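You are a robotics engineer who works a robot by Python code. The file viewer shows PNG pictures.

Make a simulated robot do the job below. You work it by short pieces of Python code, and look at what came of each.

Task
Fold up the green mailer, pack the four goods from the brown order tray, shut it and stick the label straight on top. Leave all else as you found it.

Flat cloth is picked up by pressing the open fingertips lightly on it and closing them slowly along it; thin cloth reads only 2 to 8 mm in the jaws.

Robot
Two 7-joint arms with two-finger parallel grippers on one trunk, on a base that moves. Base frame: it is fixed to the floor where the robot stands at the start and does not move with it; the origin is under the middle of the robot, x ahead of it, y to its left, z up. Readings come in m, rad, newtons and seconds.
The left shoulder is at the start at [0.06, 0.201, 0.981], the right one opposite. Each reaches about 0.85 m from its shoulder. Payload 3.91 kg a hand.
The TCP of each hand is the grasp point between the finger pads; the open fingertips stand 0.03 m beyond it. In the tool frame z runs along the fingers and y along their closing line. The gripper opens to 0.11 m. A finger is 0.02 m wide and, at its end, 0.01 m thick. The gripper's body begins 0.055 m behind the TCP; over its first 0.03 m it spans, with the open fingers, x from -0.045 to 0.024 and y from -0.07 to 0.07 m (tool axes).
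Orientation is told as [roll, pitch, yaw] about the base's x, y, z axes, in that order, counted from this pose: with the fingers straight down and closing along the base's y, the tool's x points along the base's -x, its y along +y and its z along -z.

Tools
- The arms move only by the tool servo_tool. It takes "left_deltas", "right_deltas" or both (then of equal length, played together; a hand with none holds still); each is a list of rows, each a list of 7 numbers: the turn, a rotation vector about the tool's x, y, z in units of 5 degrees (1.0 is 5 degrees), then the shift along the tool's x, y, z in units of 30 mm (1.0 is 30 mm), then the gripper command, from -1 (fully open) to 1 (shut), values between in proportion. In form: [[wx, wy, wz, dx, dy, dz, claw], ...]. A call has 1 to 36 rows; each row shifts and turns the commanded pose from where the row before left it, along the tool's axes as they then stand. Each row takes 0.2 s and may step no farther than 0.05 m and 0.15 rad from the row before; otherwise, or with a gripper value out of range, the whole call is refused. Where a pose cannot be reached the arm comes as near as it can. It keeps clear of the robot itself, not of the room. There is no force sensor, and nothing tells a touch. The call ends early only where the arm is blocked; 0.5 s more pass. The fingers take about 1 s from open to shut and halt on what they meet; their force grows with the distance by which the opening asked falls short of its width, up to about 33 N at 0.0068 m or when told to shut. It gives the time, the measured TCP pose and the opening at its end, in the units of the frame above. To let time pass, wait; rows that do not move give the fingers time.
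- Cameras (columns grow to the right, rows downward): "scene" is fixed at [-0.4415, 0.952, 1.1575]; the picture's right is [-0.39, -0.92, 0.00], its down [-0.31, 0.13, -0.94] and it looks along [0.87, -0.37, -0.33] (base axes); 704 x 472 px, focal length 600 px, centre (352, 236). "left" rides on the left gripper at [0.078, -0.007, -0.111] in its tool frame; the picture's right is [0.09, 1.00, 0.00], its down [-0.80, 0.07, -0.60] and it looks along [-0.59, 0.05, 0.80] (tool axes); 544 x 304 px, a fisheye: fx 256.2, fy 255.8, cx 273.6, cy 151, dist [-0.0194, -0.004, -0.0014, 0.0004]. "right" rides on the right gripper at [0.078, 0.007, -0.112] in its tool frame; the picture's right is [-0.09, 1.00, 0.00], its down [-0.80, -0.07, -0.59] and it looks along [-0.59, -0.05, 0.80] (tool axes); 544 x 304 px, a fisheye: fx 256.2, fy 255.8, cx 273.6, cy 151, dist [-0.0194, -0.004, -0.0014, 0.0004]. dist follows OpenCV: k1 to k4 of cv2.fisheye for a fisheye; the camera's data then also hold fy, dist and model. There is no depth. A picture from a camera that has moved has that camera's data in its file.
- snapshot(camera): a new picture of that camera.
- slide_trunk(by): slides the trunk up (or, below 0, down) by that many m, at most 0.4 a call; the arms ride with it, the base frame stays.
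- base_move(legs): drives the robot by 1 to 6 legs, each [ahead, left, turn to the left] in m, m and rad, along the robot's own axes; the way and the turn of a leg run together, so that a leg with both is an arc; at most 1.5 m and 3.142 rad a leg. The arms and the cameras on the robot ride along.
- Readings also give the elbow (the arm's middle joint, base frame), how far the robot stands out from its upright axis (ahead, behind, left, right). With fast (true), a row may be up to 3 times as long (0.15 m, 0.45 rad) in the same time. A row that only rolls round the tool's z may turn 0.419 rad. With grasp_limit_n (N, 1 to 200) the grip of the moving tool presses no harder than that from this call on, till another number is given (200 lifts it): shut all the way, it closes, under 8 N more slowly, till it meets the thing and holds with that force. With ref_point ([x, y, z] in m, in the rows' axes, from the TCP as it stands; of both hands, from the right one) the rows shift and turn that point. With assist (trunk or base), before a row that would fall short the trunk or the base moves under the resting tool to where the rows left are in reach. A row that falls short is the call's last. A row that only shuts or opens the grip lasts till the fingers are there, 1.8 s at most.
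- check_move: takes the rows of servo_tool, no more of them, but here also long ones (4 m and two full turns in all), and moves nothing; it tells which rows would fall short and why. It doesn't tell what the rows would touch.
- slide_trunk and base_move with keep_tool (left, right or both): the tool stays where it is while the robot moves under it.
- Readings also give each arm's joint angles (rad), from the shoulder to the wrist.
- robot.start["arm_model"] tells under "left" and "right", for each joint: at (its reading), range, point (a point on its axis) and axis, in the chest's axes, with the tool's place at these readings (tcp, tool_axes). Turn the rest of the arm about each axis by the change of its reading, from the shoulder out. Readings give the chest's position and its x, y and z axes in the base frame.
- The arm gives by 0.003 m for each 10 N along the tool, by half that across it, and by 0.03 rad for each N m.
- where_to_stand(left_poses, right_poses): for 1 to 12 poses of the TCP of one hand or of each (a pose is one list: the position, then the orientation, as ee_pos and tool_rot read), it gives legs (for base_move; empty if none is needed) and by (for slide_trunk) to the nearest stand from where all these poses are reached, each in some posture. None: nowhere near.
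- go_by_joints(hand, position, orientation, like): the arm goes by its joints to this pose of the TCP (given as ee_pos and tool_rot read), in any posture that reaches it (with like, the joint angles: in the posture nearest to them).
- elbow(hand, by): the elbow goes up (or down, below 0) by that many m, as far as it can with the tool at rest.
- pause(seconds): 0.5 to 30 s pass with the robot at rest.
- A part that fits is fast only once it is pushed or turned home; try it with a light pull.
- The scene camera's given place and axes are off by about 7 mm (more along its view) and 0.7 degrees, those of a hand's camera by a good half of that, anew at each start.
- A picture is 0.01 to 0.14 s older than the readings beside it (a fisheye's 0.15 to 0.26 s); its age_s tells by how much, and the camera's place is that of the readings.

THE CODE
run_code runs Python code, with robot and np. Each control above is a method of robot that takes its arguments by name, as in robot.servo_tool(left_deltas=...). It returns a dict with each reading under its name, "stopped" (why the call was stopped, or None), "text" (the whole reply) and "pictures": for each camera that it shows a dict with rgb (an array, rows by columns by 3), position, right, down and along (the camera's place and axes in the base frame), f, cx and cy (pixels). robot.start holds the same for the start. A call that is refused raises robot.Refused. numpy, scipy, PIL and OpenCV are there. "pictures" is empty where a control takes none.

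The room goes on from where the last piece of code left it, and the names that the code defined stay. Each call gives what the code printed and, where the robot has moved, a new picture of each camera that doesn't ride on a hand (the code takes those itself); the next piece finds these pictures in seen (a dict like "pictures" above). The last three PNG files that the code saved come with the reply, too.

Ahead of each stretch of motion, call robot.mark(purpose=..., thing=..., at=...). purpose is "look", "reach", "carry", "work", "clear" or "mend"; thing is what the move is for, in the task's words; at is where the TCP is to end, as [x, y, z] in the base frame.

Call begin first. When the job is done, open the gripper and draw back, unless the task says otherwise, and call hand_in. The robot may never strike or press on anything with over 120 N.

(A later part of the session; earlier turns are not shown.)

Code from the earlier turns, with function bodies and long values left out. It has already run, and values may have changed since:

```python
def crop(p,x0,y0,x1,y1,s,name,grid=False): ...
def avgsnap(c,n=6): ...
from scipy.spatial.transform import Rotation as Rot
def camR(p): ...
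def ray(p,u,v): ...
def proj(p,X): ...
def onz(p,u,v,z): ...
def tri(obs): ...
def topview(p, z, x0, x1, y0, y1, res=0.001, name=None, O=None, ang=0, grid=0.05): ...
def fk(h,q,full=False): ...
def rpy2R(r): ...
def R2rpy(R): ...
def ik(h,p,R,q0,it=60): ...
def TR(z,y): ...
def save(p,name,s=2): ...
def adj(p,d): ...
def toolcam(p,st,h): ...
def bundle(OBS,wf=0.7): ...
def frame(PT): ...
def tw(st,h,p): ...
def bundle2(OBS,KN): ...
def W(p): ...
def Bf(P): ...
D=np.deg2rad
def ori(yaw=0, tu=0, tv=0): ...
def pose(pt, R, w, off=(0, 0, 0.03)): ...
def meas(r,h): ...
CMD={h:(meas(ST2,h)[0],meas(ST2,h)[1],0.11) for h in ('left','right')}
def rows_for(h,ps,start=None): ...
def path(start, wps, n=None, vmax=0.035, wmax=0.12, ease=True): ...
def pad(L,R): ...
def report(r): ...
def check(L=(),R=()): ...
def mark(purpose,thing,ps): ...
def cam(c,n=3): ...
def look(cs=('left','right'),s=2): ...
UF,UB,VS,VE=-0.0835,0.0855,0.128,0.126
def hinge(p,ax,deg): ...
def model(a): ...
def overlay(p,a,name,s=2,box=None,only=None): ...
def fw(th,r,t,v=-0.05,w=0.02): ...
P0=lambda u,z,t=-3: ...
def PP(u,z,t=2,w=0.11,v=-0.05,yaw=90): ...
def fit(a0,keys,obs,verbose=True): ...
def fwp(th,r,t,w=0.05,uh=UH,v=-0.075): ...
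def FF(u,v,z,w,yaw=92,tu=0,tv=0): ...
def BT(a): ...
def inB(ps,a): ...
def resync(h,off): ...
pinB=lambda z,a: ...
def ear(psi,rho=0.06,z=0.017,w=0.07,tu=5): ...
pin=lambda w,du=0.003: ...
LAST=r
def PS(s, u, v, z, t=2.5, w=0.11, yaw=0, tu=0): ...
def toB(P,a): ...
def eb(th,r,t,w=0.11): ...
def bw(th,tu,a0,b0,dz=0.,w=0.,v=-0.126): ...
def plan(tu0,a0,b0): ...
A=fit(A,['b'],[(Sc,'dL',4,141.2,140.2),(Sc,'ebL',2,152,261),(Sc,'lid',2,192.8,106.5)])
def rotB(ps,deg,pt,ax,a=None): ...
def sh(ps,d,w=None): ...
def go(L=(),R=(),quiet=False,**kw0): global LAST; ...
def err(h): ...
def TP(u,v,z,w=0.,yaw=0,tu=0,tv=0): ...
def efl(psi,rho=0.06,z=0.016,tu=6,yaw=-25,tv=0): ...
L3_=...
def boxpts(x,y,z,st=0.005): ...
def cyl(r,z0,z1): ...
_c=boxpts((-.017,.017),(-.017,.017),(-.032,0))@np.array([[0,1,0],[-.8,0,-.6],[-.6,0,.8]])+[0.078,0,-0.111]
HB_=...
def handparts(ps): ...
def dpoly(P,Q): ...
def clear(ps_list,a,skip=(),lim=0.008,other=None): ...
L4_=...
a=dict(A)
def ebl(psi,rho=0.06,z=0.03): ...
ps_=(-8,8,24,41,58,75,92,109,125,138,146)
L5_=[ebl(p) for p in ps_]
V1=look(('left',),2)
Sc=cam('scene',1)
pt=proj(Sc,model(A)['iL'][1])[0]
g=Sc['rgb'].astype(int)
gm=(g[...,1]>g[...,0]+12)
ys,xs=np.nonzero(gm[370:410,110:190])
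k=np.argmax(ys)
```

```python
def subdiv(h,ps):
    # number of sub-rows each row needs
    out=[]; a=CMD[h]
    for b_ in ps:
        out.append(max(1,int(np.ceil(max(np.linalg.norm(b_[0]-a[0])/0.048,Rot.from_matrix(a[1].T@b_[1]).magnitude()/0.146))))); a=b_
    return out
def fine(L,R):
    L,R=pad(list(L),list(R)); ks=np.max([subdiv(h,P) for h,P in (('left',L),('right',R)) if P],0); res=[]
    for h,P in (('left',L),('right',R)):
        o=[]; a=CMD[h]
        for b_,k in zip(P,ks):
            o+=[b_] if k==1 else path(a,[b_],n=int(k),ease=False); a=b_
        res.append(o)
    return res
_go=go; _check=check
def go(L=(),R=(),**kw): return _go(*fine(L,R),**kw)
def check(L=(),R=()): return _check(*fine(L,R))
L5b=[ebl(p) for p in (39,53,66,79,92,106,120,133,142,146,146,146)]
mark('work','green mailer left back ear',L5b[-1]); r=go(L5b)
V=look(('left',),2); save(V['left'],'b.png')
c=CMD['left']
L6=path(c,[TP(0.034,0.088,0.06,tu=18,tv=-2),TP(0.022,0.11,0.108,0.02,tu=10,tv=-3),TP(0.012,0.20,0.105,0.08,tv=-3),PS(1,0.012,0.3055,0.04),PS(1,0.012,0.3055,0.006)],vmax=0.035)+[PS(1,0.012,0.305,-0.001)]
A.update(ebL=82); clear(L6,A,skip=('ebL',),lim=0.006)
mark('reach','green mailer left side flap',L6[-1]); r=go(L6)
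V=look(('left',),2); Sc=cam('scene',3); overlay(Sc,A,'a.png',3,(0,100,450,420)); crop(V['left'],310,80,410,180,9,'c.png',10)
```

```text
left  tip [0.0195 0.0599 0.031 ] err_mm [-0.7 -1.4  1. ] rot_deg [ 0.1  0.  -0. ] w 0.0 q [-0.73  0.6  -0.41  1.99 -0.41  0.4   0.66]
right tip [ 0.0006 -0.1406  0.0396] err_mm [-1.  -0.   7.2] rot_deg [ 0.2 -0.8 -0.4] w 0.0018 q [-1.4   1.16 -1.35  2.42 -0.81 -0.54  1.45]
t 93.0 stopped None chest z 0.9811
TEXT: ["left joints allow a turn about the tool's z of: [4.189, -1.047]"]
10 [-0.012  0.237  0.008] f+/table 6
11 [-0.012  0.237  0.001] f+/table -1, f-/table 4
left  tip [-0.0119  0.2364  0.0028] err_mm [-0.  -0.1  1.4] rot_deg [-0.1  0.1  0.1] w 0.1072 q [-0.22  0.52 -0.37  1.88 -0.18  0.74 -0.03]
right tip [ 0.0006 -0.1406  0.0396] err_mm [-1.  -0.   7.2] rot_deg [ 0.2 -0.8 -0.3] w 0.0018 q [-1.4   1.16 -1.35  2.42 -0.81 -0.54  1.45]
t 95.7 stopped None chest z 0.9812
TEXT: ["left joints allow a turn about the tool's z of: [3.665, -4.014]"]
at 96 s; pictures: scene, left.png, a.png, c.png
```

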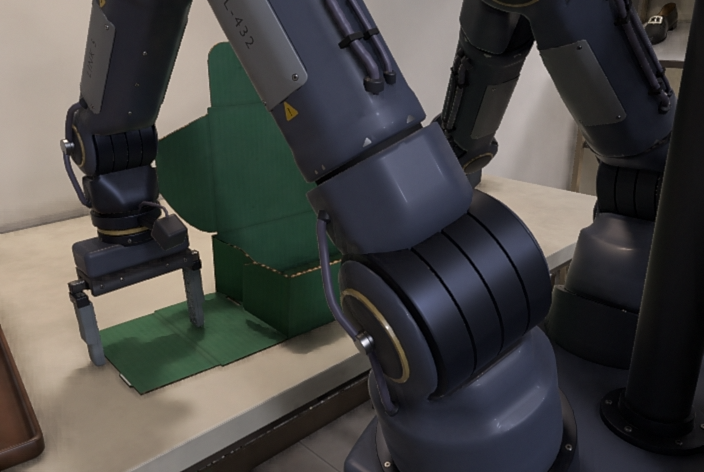

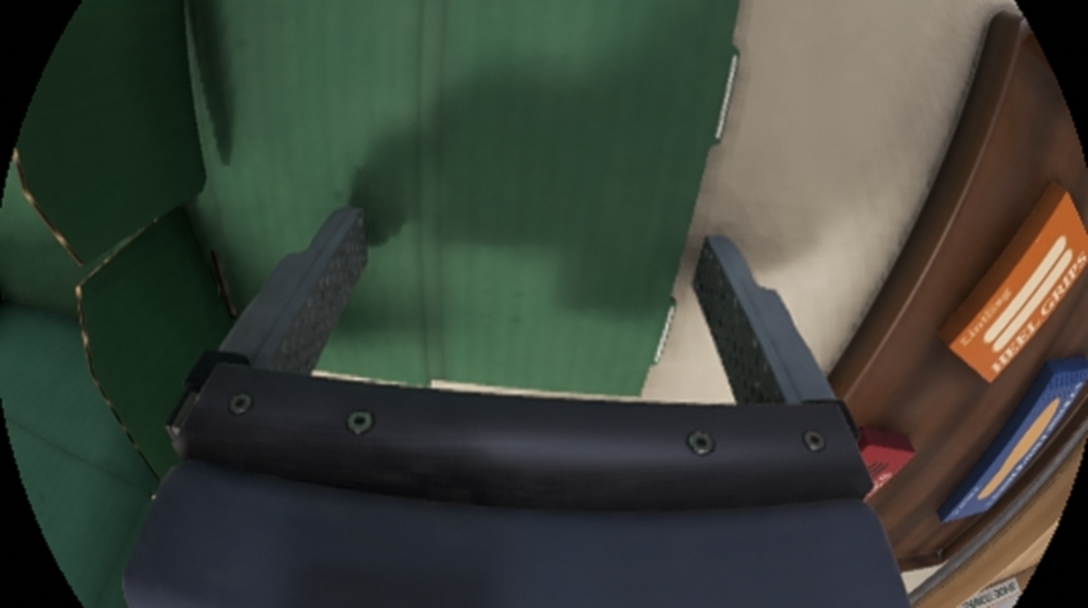

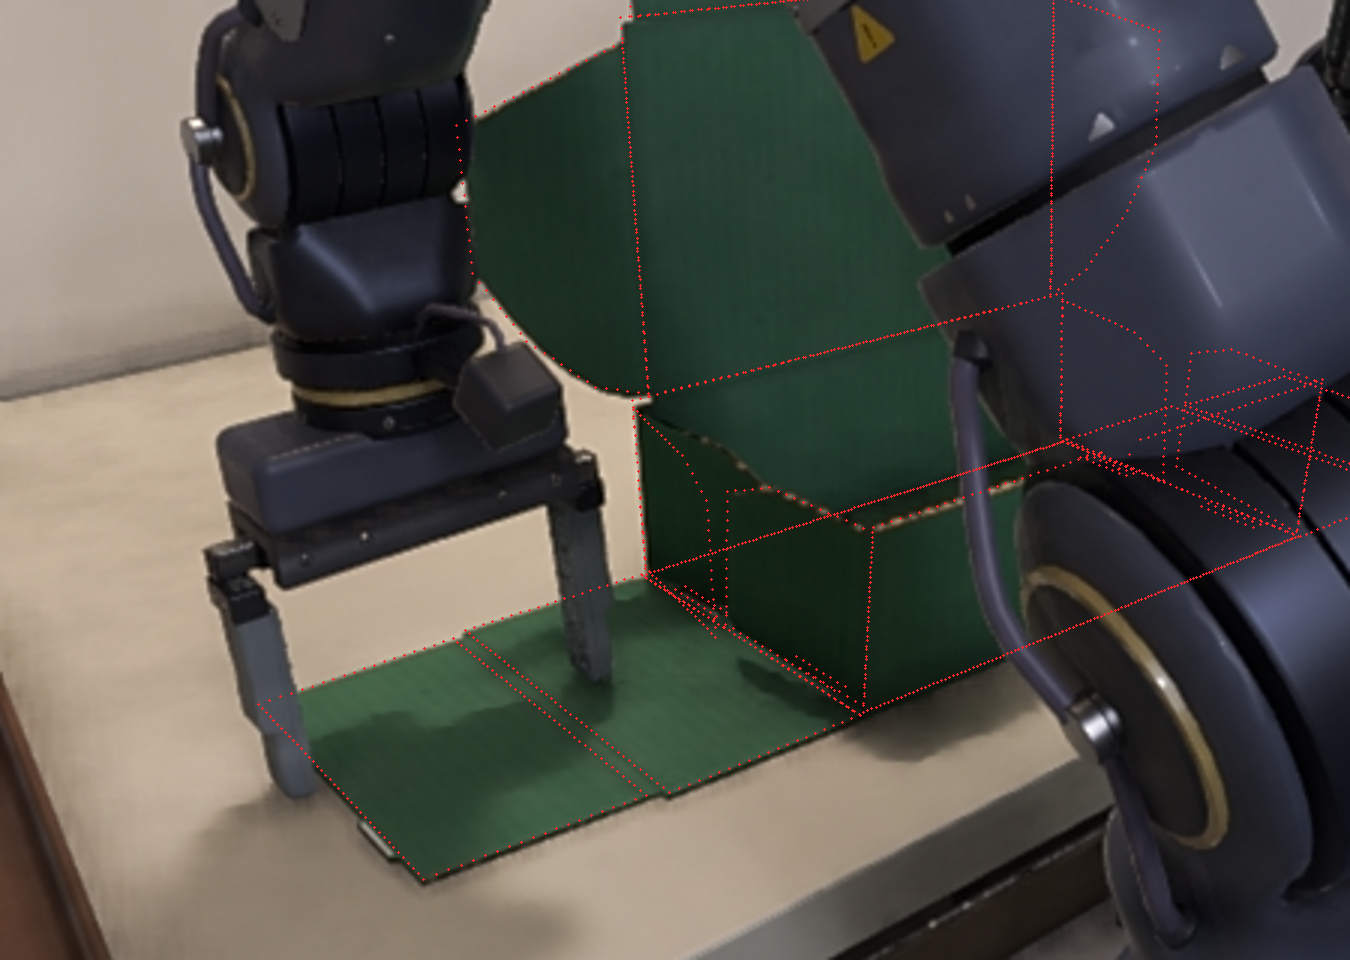

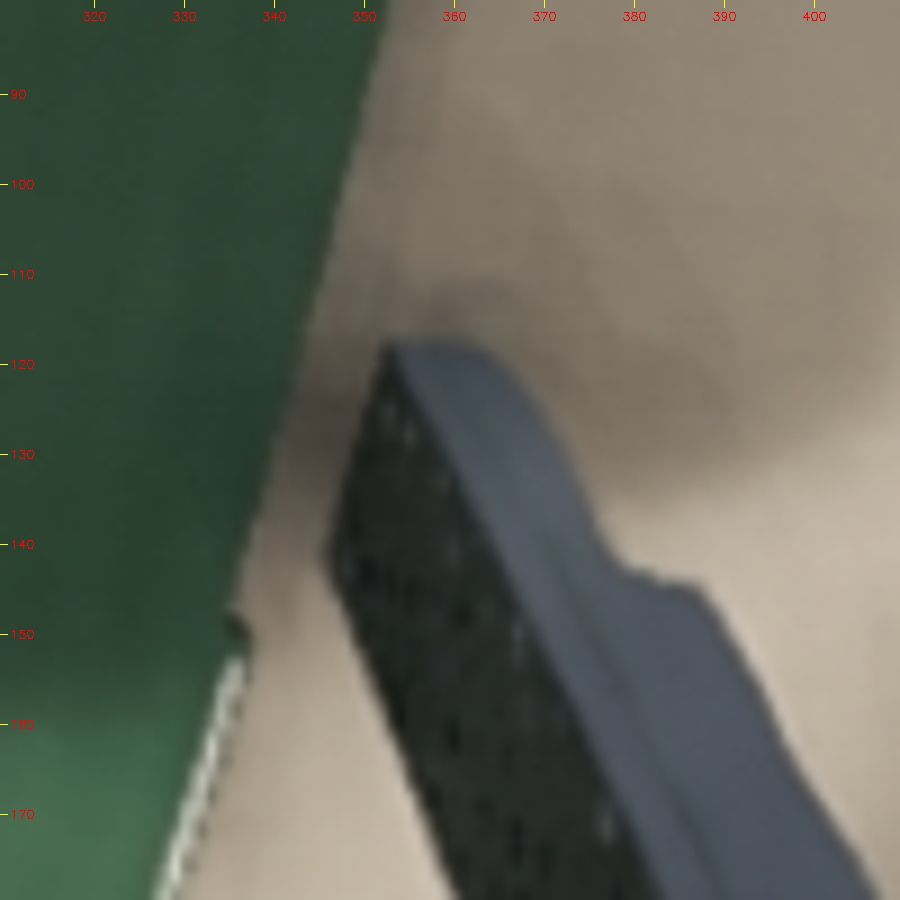

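```python
V=look(('left',),2); q=V['left']
def edge_x(img,y,x0,x1,kind):
    g=img[y-1:y+2,x0:x1].astype(float).mean(0)
    s=(g[:,1]-g[:,0]) if kind=='green' else g.sum(1)
    return s.round(0)
for y in (120,129,138): print(y,edge_x(q['rgb'],y,334,358,'green'),'\n  ',edge_x(q['rgb'],y,334,358,'b'))
A=fit(A,['ebL','efL'],[(q,'ebL',2,38.5,144),(q,'efL',2,42,134)])
crop(q,310,80,410,180,9,'c.png',10); overlay(q,A,'a.png',3)
```

```text
120 [21. 21. 21. 21. 21. 20. 20. 18. 12.  3. -3. -5. -6. -7. -6. -7. -6. -3.  0.  3.  5.  7.  7.  7.] 
   [151. 152. 150. 150. 153. 152. 152. 153. 166. 192. 215. 221. 224. 227. 226. 222. 226. 200. 137. 110. 156. 201. 209. 206.]
129 [21. 20. 21. 20. 18. 14.  7.  1. -3. -6. -6. -6. -5. -5. -4. -1.  2.  4.  4.  5.  4.  4.  5.  4.] 
   [144. 140. 139. 138. 138. 144. 180. 200. 200. 198. 193. 191. 189. 187. 179. 128.  92.  89.  97. 103. 114. 142. 122. 113.]
138 [22. 21. 17. 11.  2. -4. -7. -8. -8. -8. -7. -6. -3.  0.  3.  4.  4.  4.  4.  3.  4.  4.  4.  4.] 
   [150. 146. 144. 171. 245. 260. 266. 266. 266. 264. 267. 256. 205. 130.  95.  76.  93. 101. 102. 109. 103. 108. 110. 112.]
{'ebL': 99.3629, 'efL': 76.6799} res [0.5 8.  0.1 0.4]
at 96 s; pictures: left.png, c.png, a.png
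```

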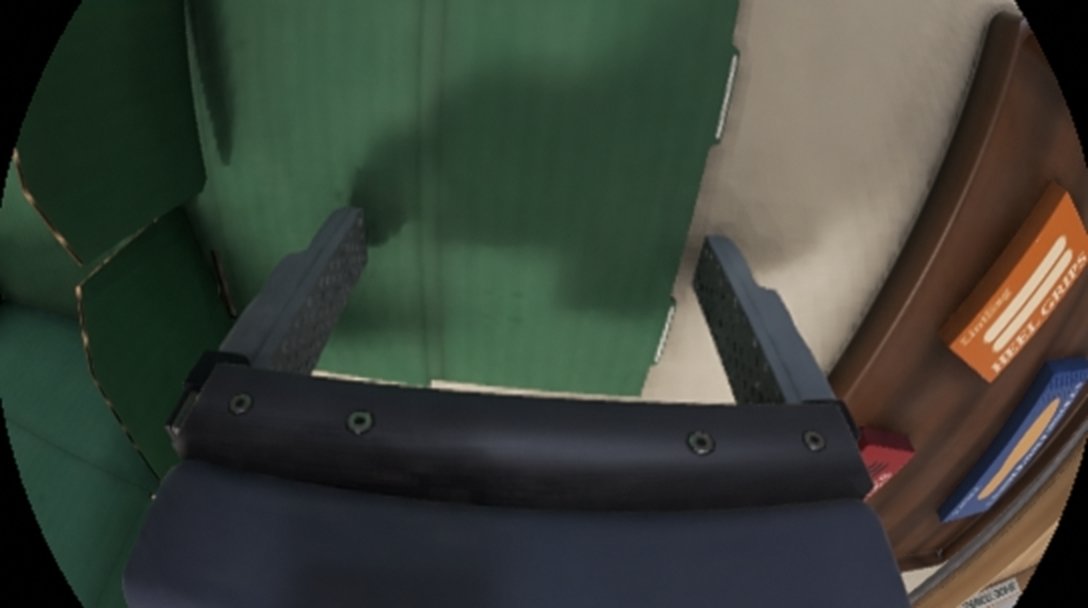

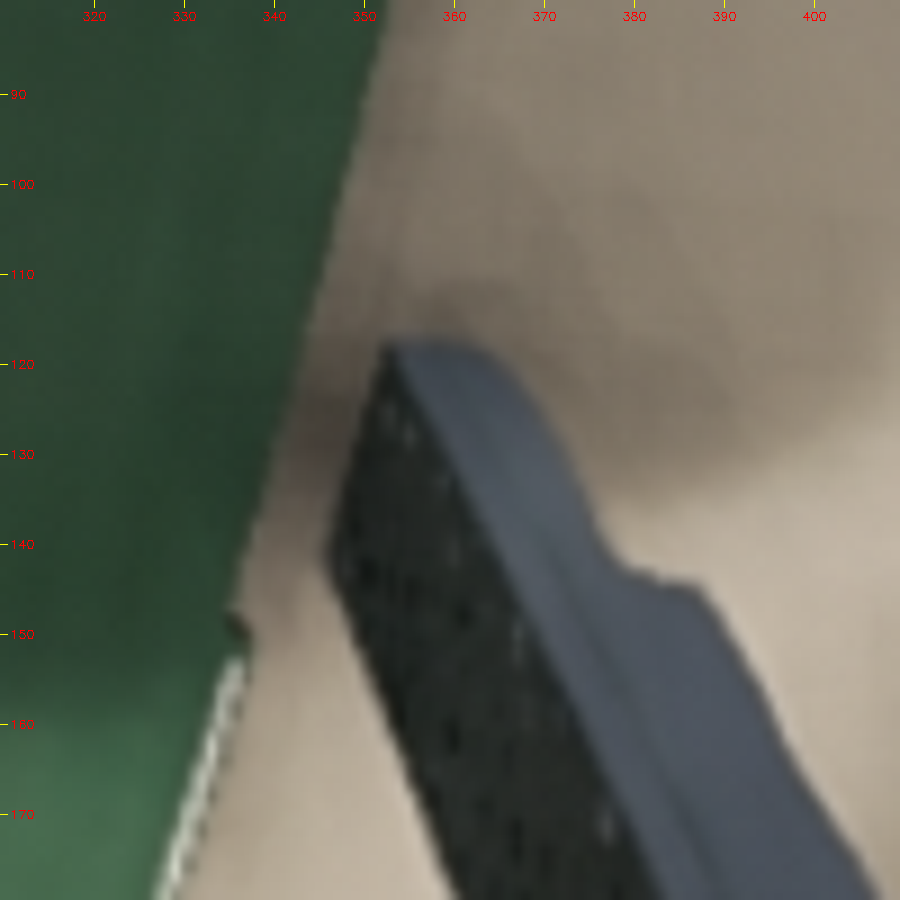

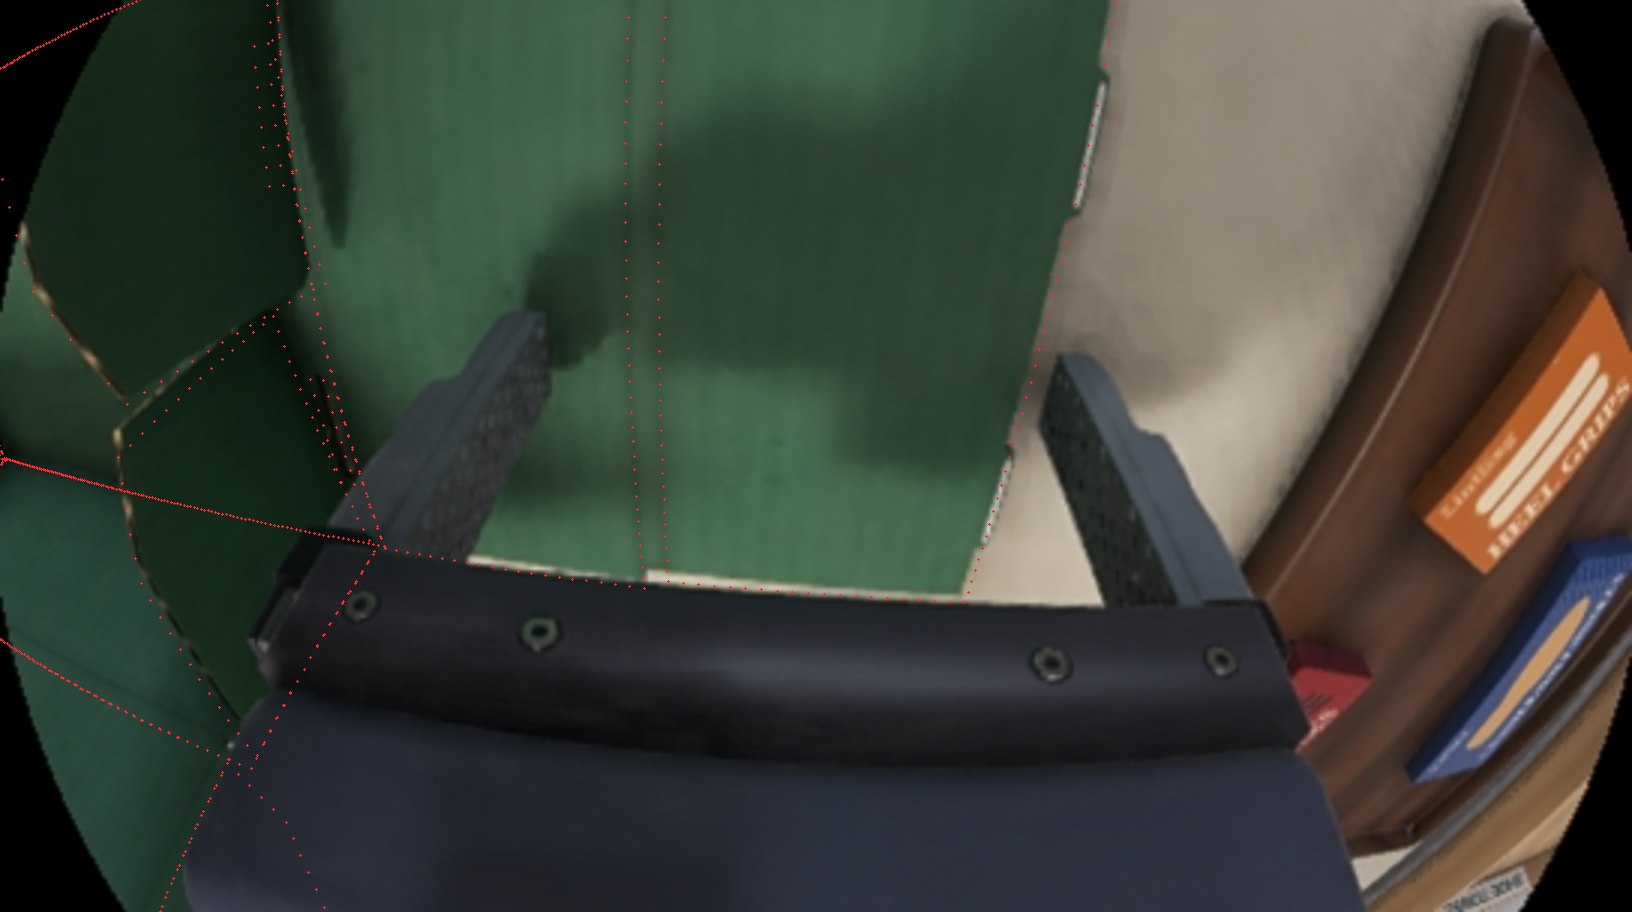

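```python
def fl(s,th,r,t,vh,u=0.012,w=0.11): return PS(s,u,vh+r*np.cos(D(th)),0.0003+r*np.sin(D(th)),t,w)
Lp=[PS(1,0.012,0.300,-0.001),PS(1,0.012,0.2958,-0.0008),PS(1,0.012,0.2955,0.0005)]
Lp+=[fl(1,*a_,0.2148) for a_ in [(4,.0806,2.5),(10,.0804,2.5),(17,.0802,2.5),(24,.080,3),(31,.0797,5),(38,.0794,8),(44,.079,11),(48,.079,13)]]
mark('work','green mailer left side flap',Lp[-1]); r=go(Lp)
V=look(('left',),2); Sc=cam('scene',3); overlay(Sc,dict(A,sL=24,iL=24),'a.png',3,(0,100,450,420))
```

```text
left  tip [-0.015   0.2053  0.0727] err_mm [-1.6  3.9  1.5] rot_deg [1.3 0.1 0.2] w 0.1088 q [-0.22  0.38 -0.3   1.82 -0.04  0.96 -0.09]
right tip [ 0.0006 -0.1407  0.0396] err_mm [-1.1 -0.1  7.2] rot_deg [ 0.1 -0.8 -0.4] w 0.0018 q [-1.4   1.16 -1.35  2.42 -0.81 -0.55  1.45]
t 98.3 stopped None chest z 0.9808
TEXT: ["left joints allow a turn about the tool's z of: [3.142, -3.665]"]
at 98 s; pictures: scene, left.png, a.png
```

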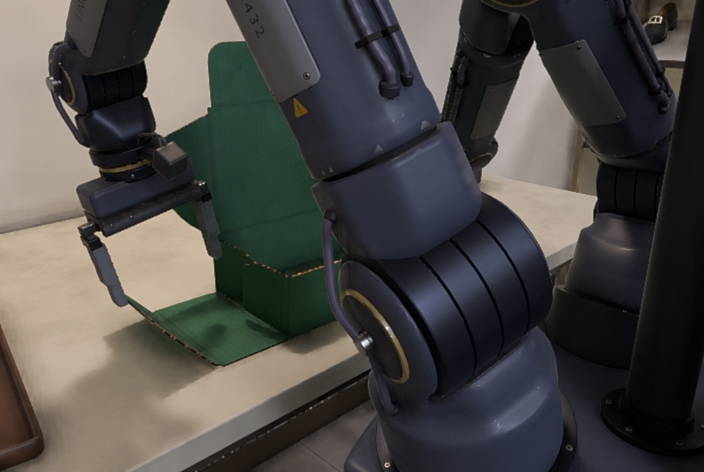

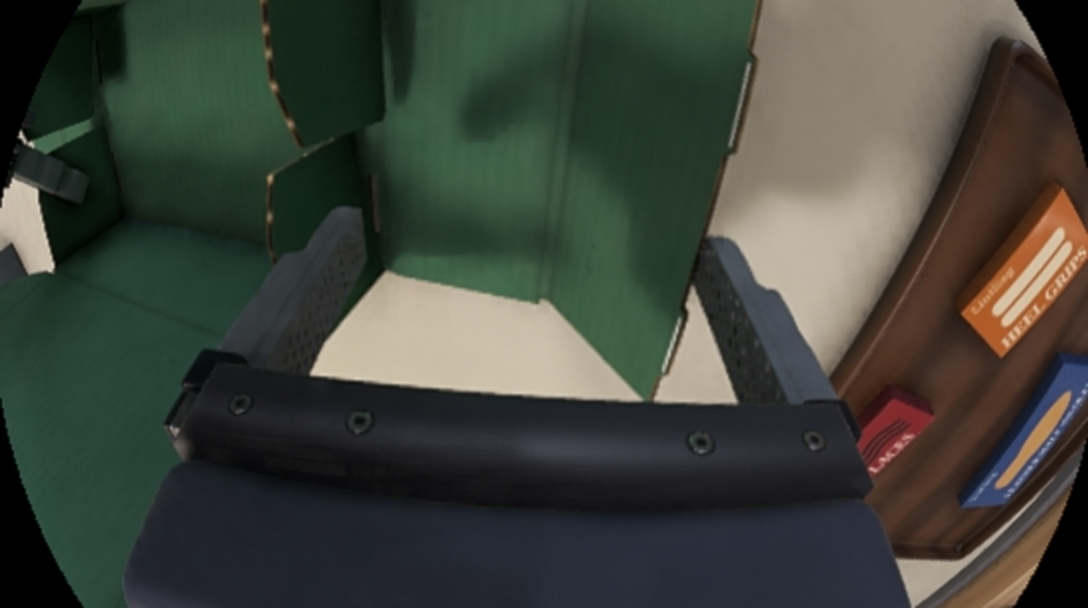

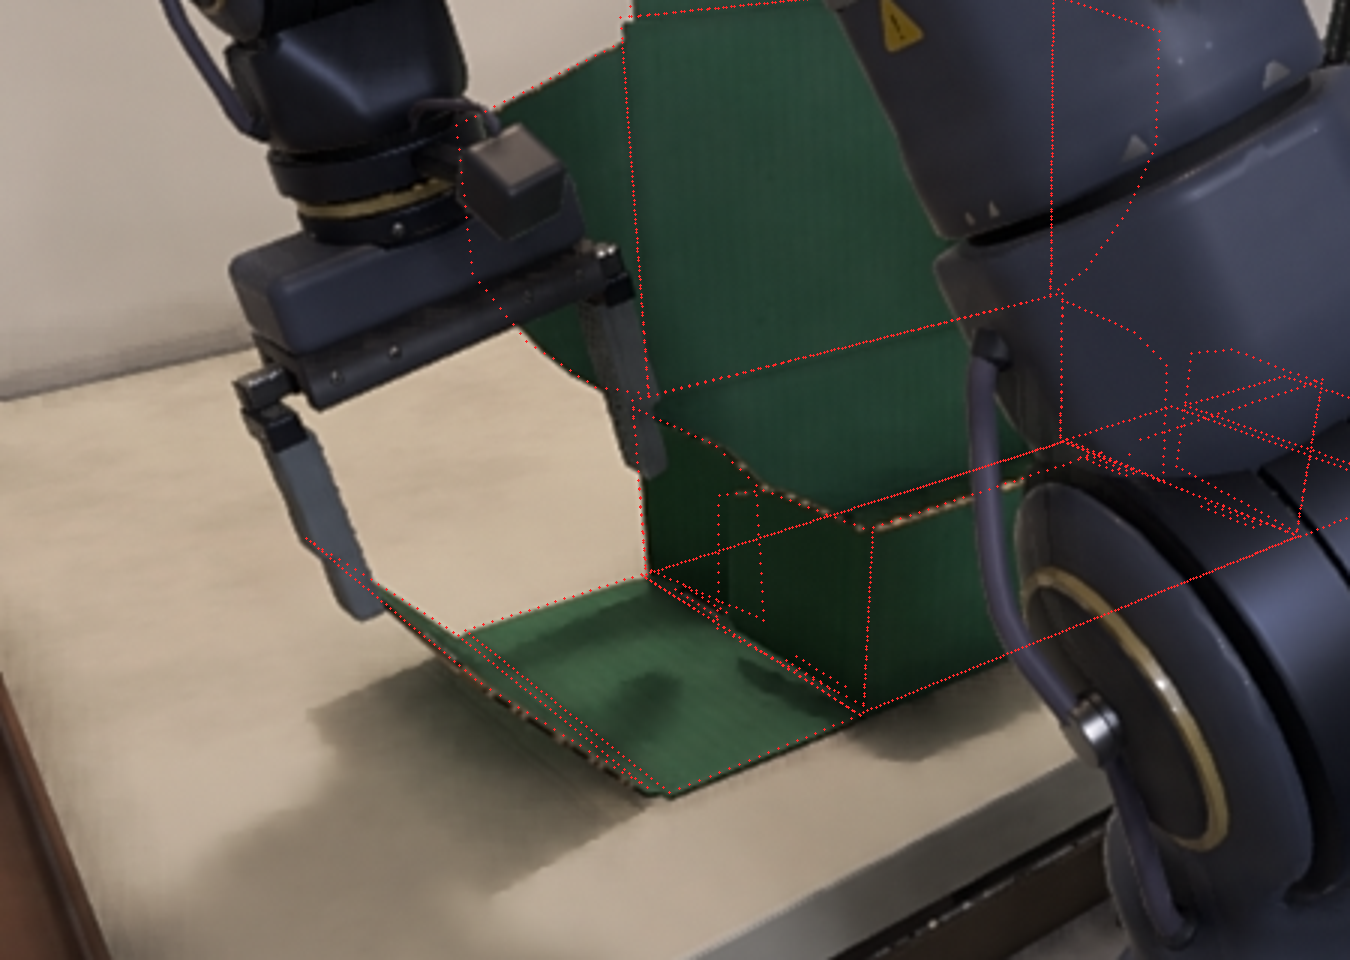

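```python
def UB_(s,x,z,tau,w,u=0.01):
    # back edge of the inner finger's tip at x outside the side hinge
    return inB(pose((u,s*(VS+x),z),ori(0,0,-s*tau),w,off=(0,-s*(w/2+0.01),0.03)),A)
def cp(o,sg,r):
    e=lambda a:np.array([np.cos(D(a)),np.sin(D(a))])
    return np.array([0,0.00125])+0.084*e(o)+0.007*e(o+sg/2)+r*e(o+sg)+0.0013*e(o+sg-90)
def RL(s,o,sg,r,tau,w): return UB_(s,*cp(o,sg,r),tau,w)
Lp=[fl(1,47,.085,13,0.2148)]+path(fl(1,47,.085,13,0.2148),[PS(1,0.012,0.292,0.062,16,0.075),UB_(1,0.172,0.060,24,0.01),UB_(1,0.184,0.038,30,0.0),UB_(1,0.181,0.017,30,0.0)],vmax=0.03)
clear(Lp,dict(A,sL=12,iL=12),lim=0.006)
c=CMD['right']; Rp=[c]*4+[rotB(c,-1.5,(UB,0,0.001),(0,-1,0)),rotB(c,-3,(UB,0,0.001),(0,-1,0))]
print([round(p[2],3) for p in Lp])
```

```text
[0.11, np.float64(0.096), np.float64(0.077), np.float64(0.051), np.float64(0.025), np.float64(0.006), np.float64(0.0), np.float64(0.0)]
at 98 s; pictures: none, as the robot has not moved
```

```python
def lead(ps,k=1):
    # order the opening k rows early (the gripper lags the arm)
    return [(p[0],p[1],ps[min(i+k,len(ps)-1)][2]) for i,p in enumerate(ps)]
Lp=[fl(1,47,.085,13,0.2148)]+path(fl(1,47,.085,13,0.2148),[PS(1,0.012,0.292,0.062,16,0.075),UB_(1,0.172,0.060,24,0.01),UB_(1,0.184,0.038,30,0.0),UB_(1,0.181,0.017,30,0.0)],n=9)
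Lp=lead(Lp,2)
mark('reach','green mailer left side flap',Lp[-1]); r=go(Lp,Rp)
A['b']=88
V=look(('left',),2); Sc=cam('scene',3); overlay(Sc,dict(A,sL=11,iL=11),'a.png',3,(0,100,450,420)); overlay(V['left'],dict(A,sL=11,iL=11),'b.png',3)
```

```text
left  tip [-0.0105  0.3044  0.0136] err_mm [0.2 0.2 1.5] rot_deg [-0.1 -0.1  0.1] w 0.0 q [ 0.3   0.56 -0.25  1.63  0.3   1.1  -0.73]
right tip [ 0.001  -0.1406  0.0406] err_mm [-2.7  0.1  5.7] rot_deg [ 0.1 -1.7 -0.3] w 0.0018 q [-1.38  1.09 -1.34  2.39 -0.89 -0.48  1.48]
t 100.8 stopped None chest z 0.9808
TEXT: ["left joints allow a turn about the tool's z of: [3.316, -4.363]", "right joints allow a turn about the tool's z of: [3.84, -1.745]"]
at 101 s; pictures: scene, left.png, a.png, b.png
```

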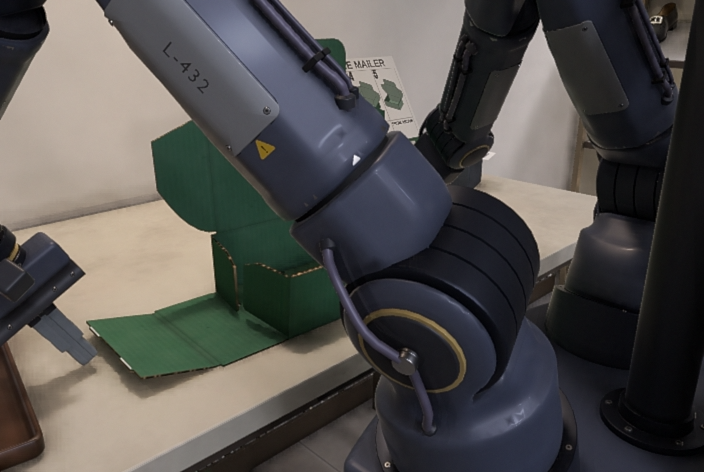

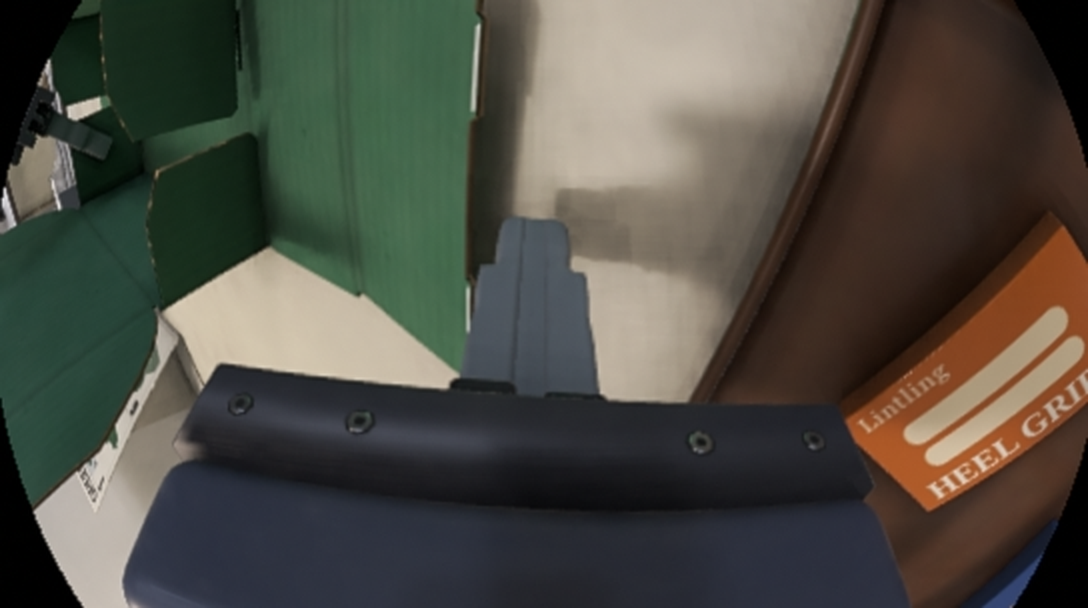

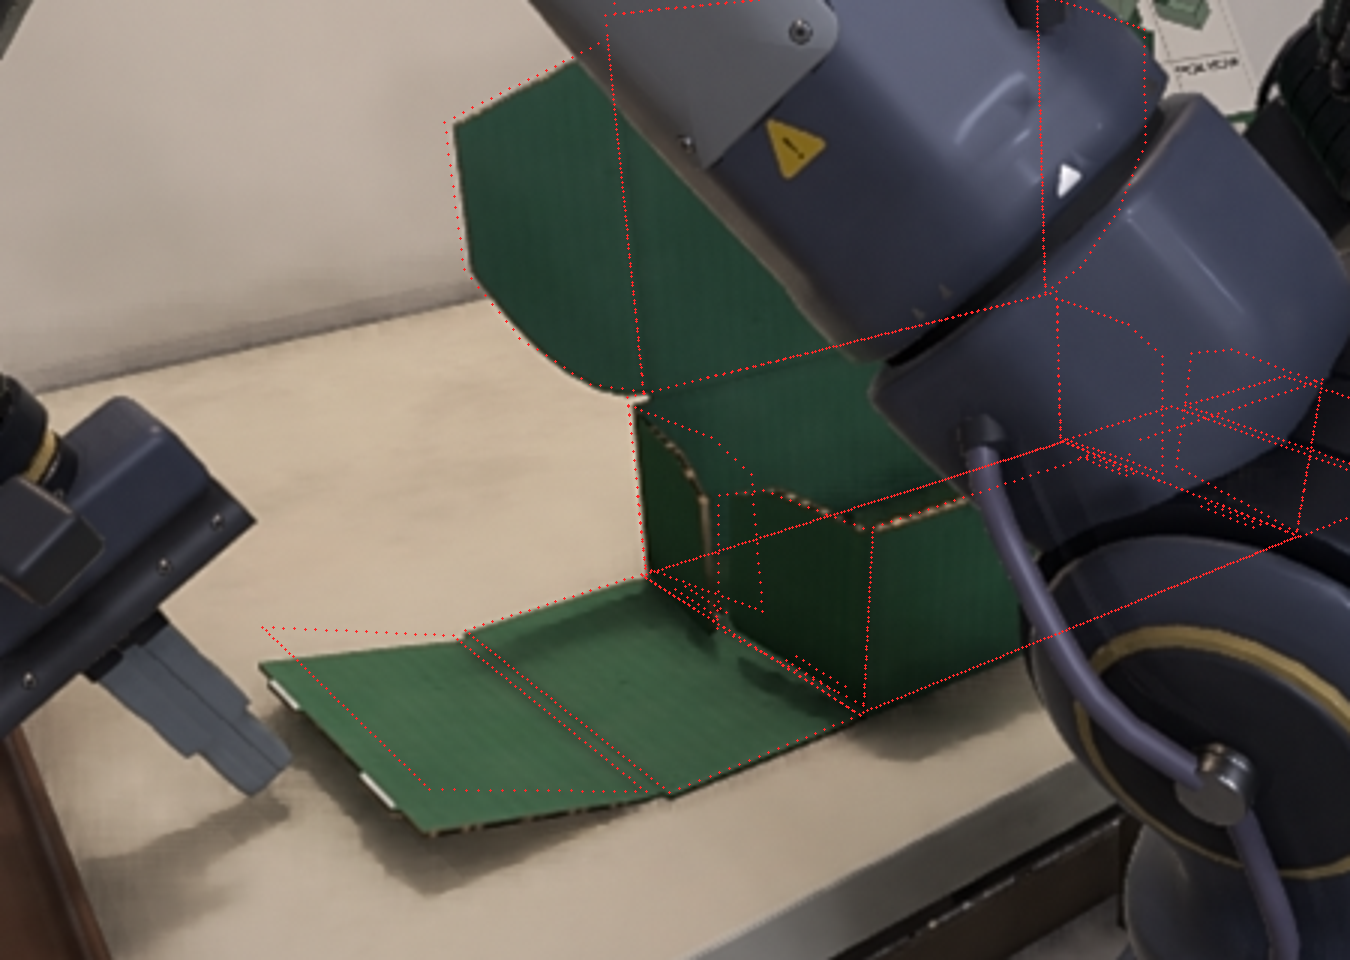

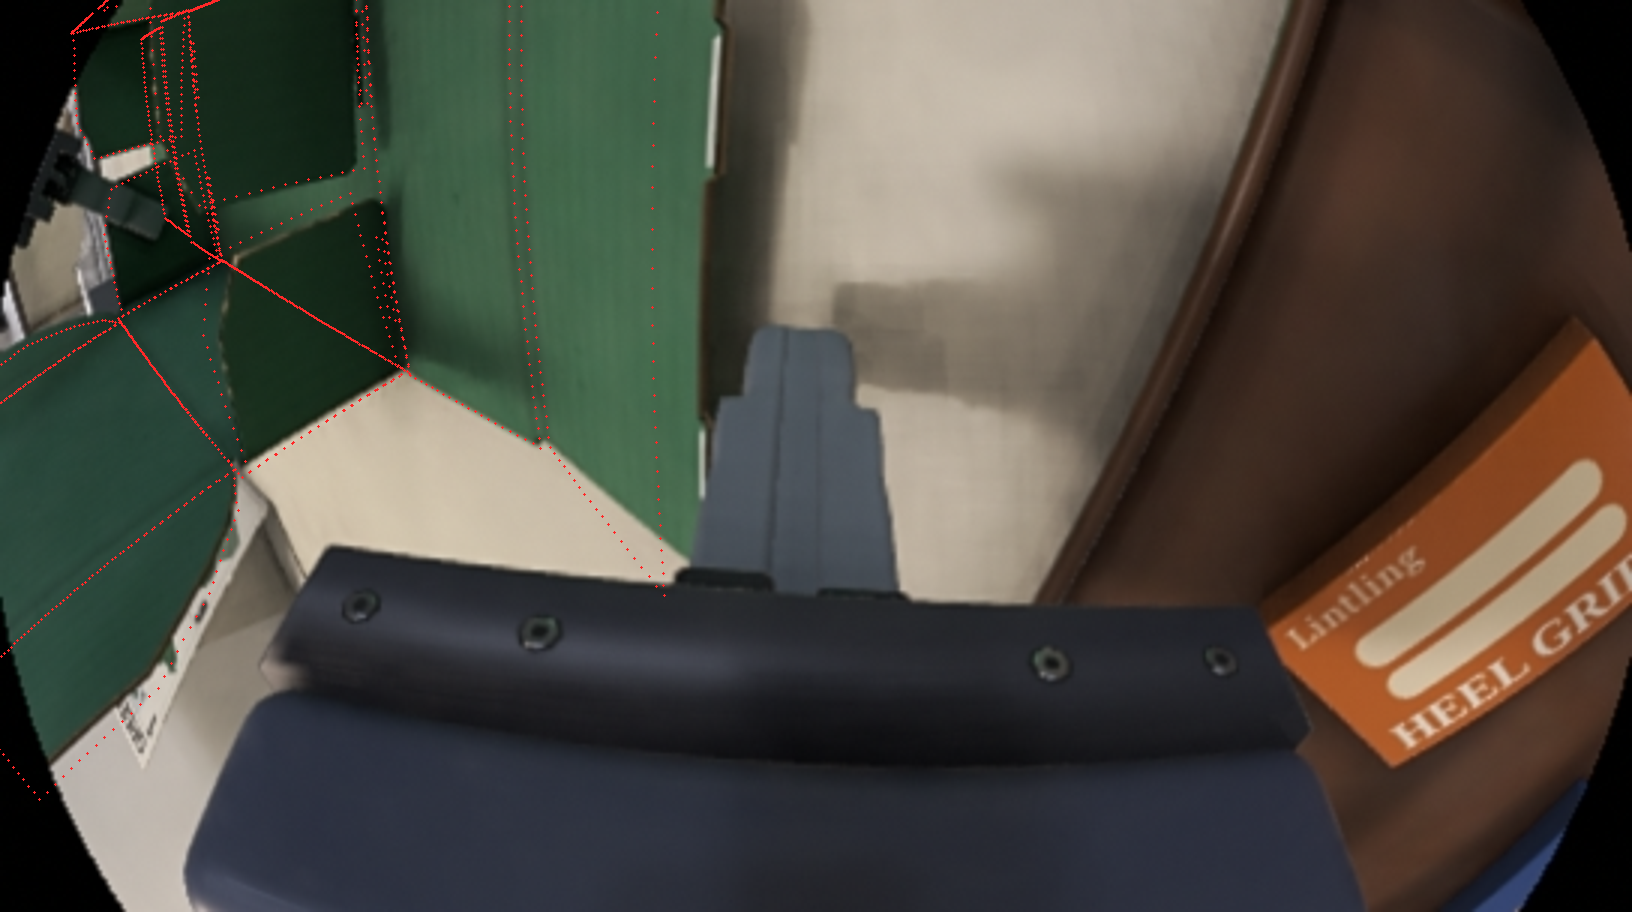

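```python
A.update(ebL=80)
def PO(s,th,r,tau): return UB_(s,0.0895+r*np.cos(D(th)),0.002+r*np.sin(D(th)),tau,0.)
def scoop(s):
    return [UB_(s,0.177,0.010,24,0.),UB_(s,0.171,0.0078,20,0.),UB_(s,0.166,0.0085,21,0.),PO(s,10,.075,26),PO(s,18,.072,32),PO(s,28,.068,38)]
fam=[(8,34,.065,42,0.),(18,42,.061,45,0.0),(30,51,.056,48,0.015),(42,58,.052,50,0.035),(53,64,.049,51,0.048),(62,68,.047,51,0.05)]
Lp=scoop(1)+lead([RL(1,*f) for f in fam])
clear(Lp[6:],[dict(A,oL=f[0],sL=f[1]/2,iL=f[1]/2) for f in fam],lim=0.006)
c=CMD['right']; c2=sh(rotB(c,-2,(UB,0,0.001),(0,-1,0)),[-0.0015,0,0.0025]); Rp=[c]*6+path(c,[c2],n=2)
check(Lp,Rp)
mark('work','green mailer left side wall',Lp[-1]); r=go(Lp,Rp)
V=look(('left',),2); Sc=cam('scene',3); a=dict(A,oL=62,sL=34,iL=34); overlay(Sc,a,'a.png',3,(0,100,450,420)); overlay(V['left'],a,'b.png',3)
```

```text
0 [-0.013  0.261  0.052] f-/iL -1
1 [-0.014  0.239  0.077] f-/iL -1
2 [-0.015  0.213  0.091] f-/iL -1
3 [-0.016  0.189  0.094] f-/iL -1
4 [-0.017  0.166  0.093] f-/iL -0
5 [-0.018  0.146  0.092] f-/iL -0
12 rows: every row is in reach
left  tip [-0.018   0.1502  0.0967] err_mm [-0.4  3.8  4.8] rot_deg [ 0.2 -0.3  0.4] w 0.0494 q [ 0.2   0.45 -0.09  1.8   0.59  1.17 -0.64]
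right tip [ 0.0037 -0.1405  0.0418] err_mm [0.6 0.4 3.2] rot_deg [-0.1 -1.1 -0.4] w 0.0018 q [-1.35  1.   -1.3   2.36 -1.   -0.39  1.53]
t 103.6 stopped None chest z 0.9809
TEXT: ["left joints allow a turn about the tool's z of: [3.84, -4.014]", "right joints allow a turn about the tool's z of: [3.84, -2.443]"]
at 104 s; pictures: scene, left.png, a.png, b.png
```

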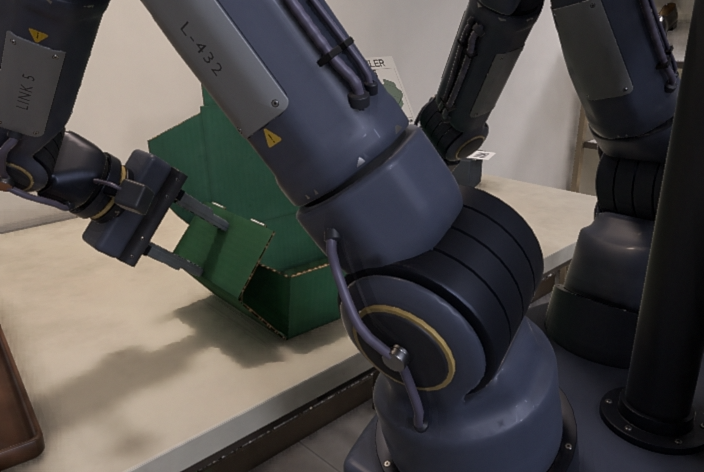

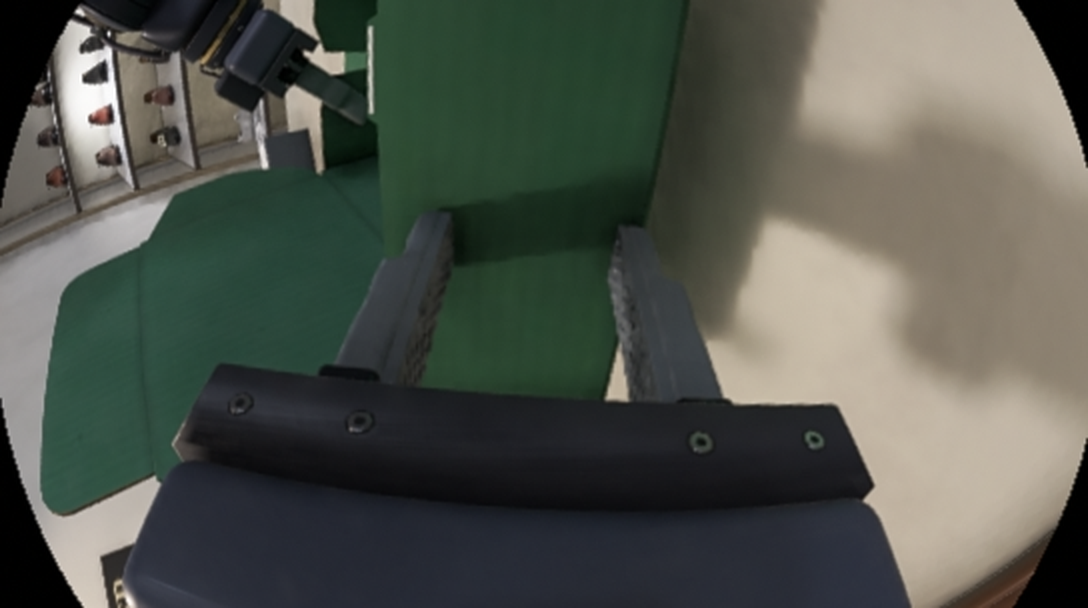

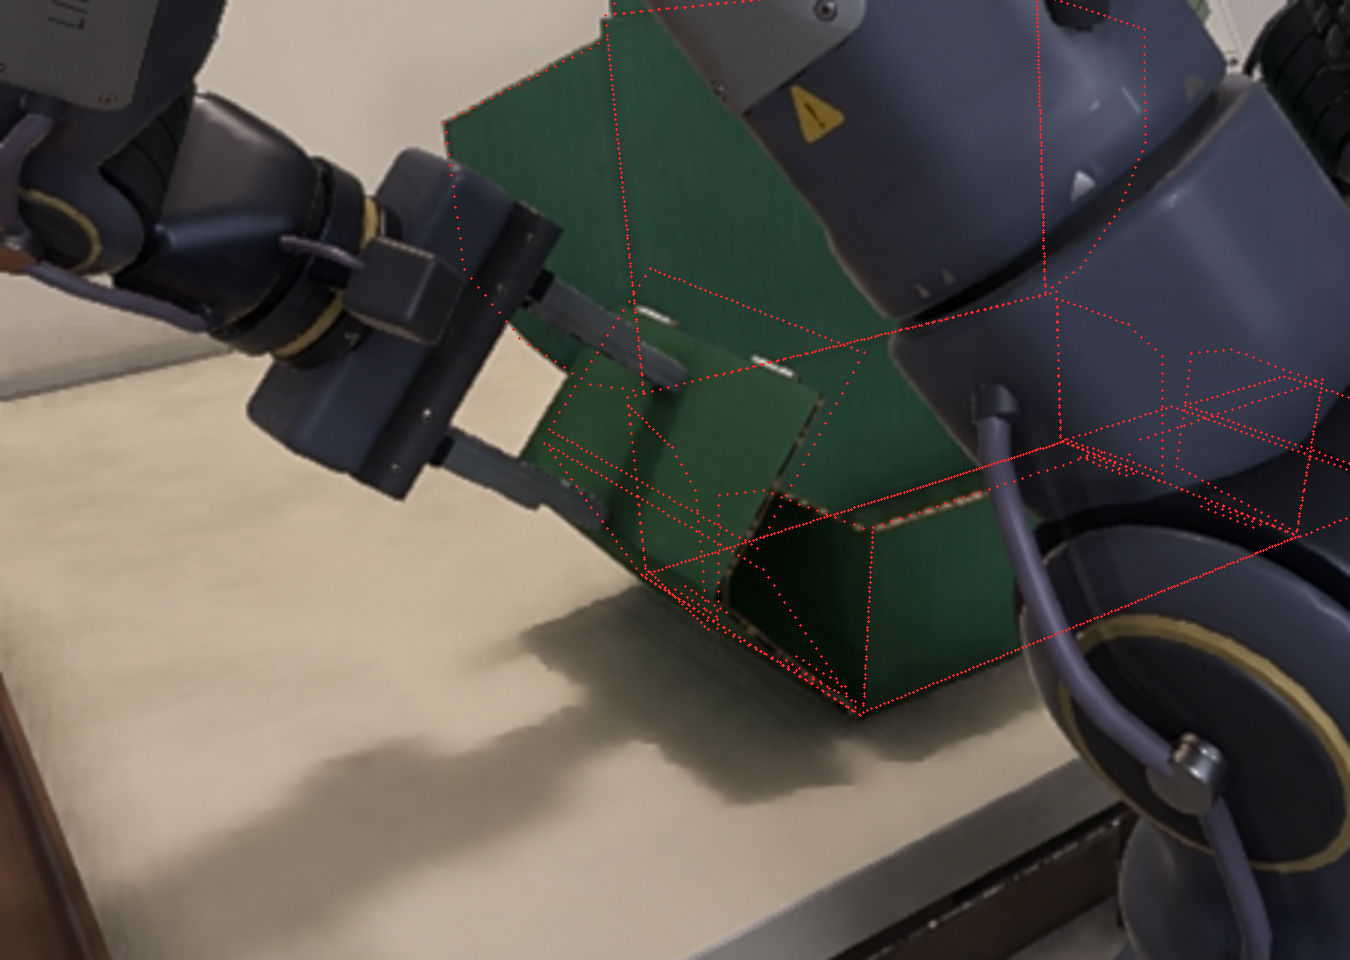

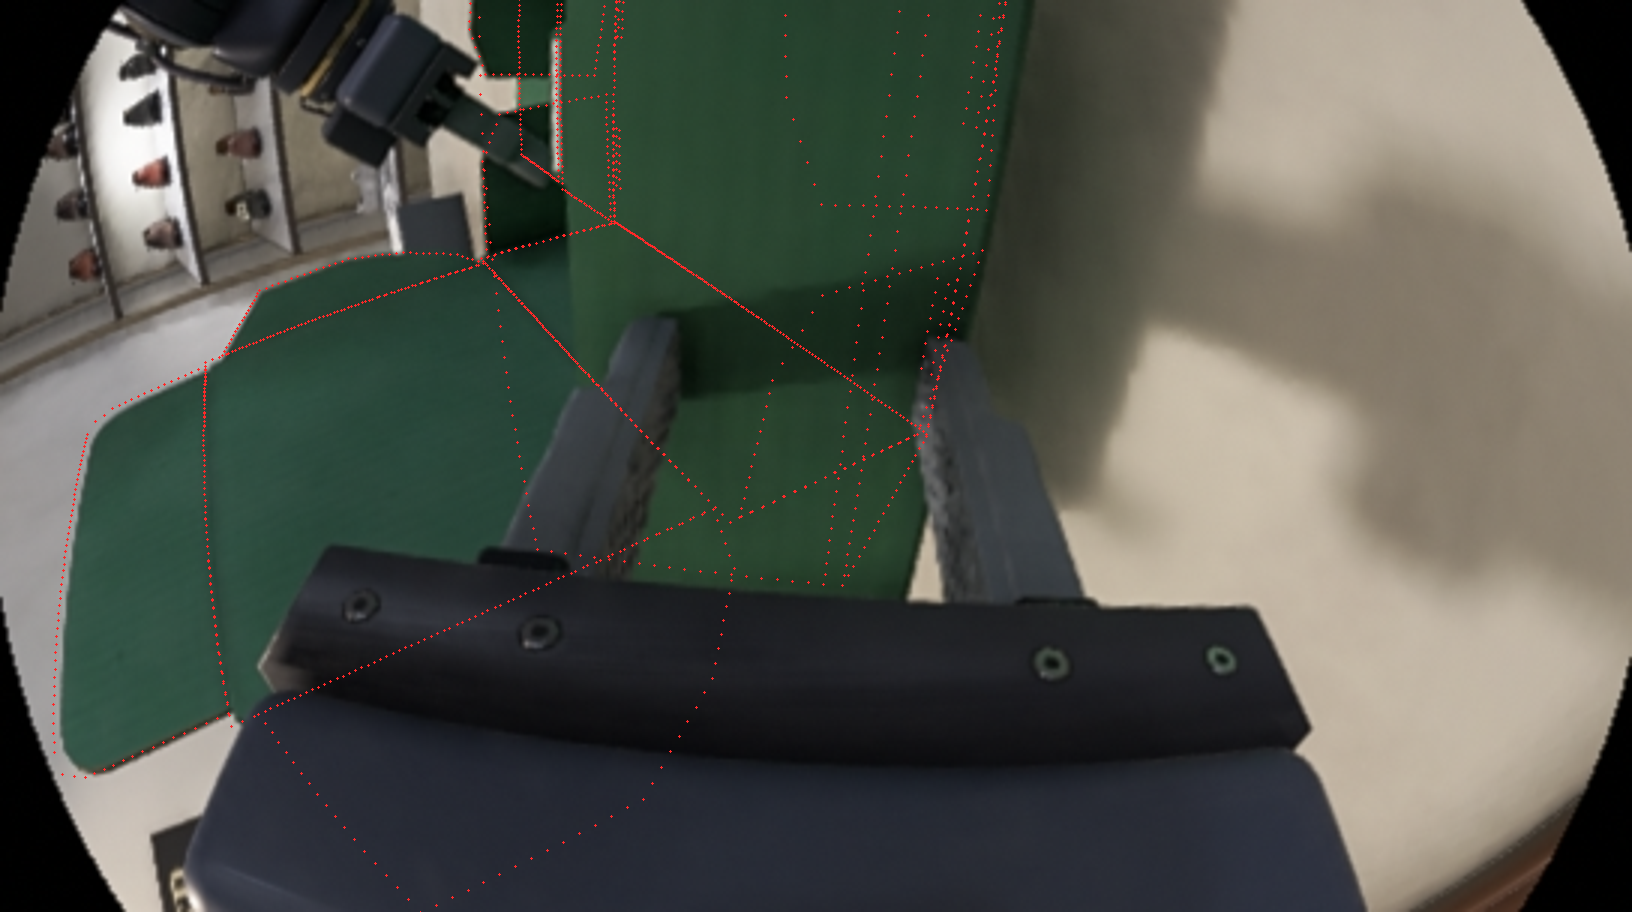

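```python
q=V['left']
a=fit(dict(A,oL=45,sL=40,iL=40),['oL','sL','iL'],[(Sc,'iL',1,274.5,231.8),(Sc,'oL',1,240.8,300),(Sc,'iL',0,240,295)])
overlay(Sc,a,'a.png',6,(150,170,330,350)); overlay(q,a,'b.png',3); crop(Sc,150,170,330,350,6,'c.png',10)
pp,R,w=meas(LAST,'left')
for nm,off in (('Ub',(0,-w/2-.01,.03)),('Up',(0,-w/2,.03)),('Dp',(0,w/2,.03)),('Db',(0,w/2+.01,.03))): print(nm,(toB(pp+R@np.array(off),A)-[0,VS,0])[1:])
M=model(a); print([(toB(M[n][i],A)-[0,VS,0])[1:] for n,i in (('oL',1),('iL',0),('iL',1))])
```

```text
{'oL': 49.7327, 'sL': 21.6741, 'iL': 59.8081} res [ 1.1 -1.6  1.8  1.8 -1.6  0.6]
Ub [0.0134 0.1236]
Up [0.0198 0.1159]
Dp [0.051  0.0776]
Db [0.0573 0.0698]
[array([0.0543, 0.0656]), array([0.0565, 0.0722]), array([0.0032, 0.1332])]
at 104 s; pictures: a.png, b.png, c.png
```

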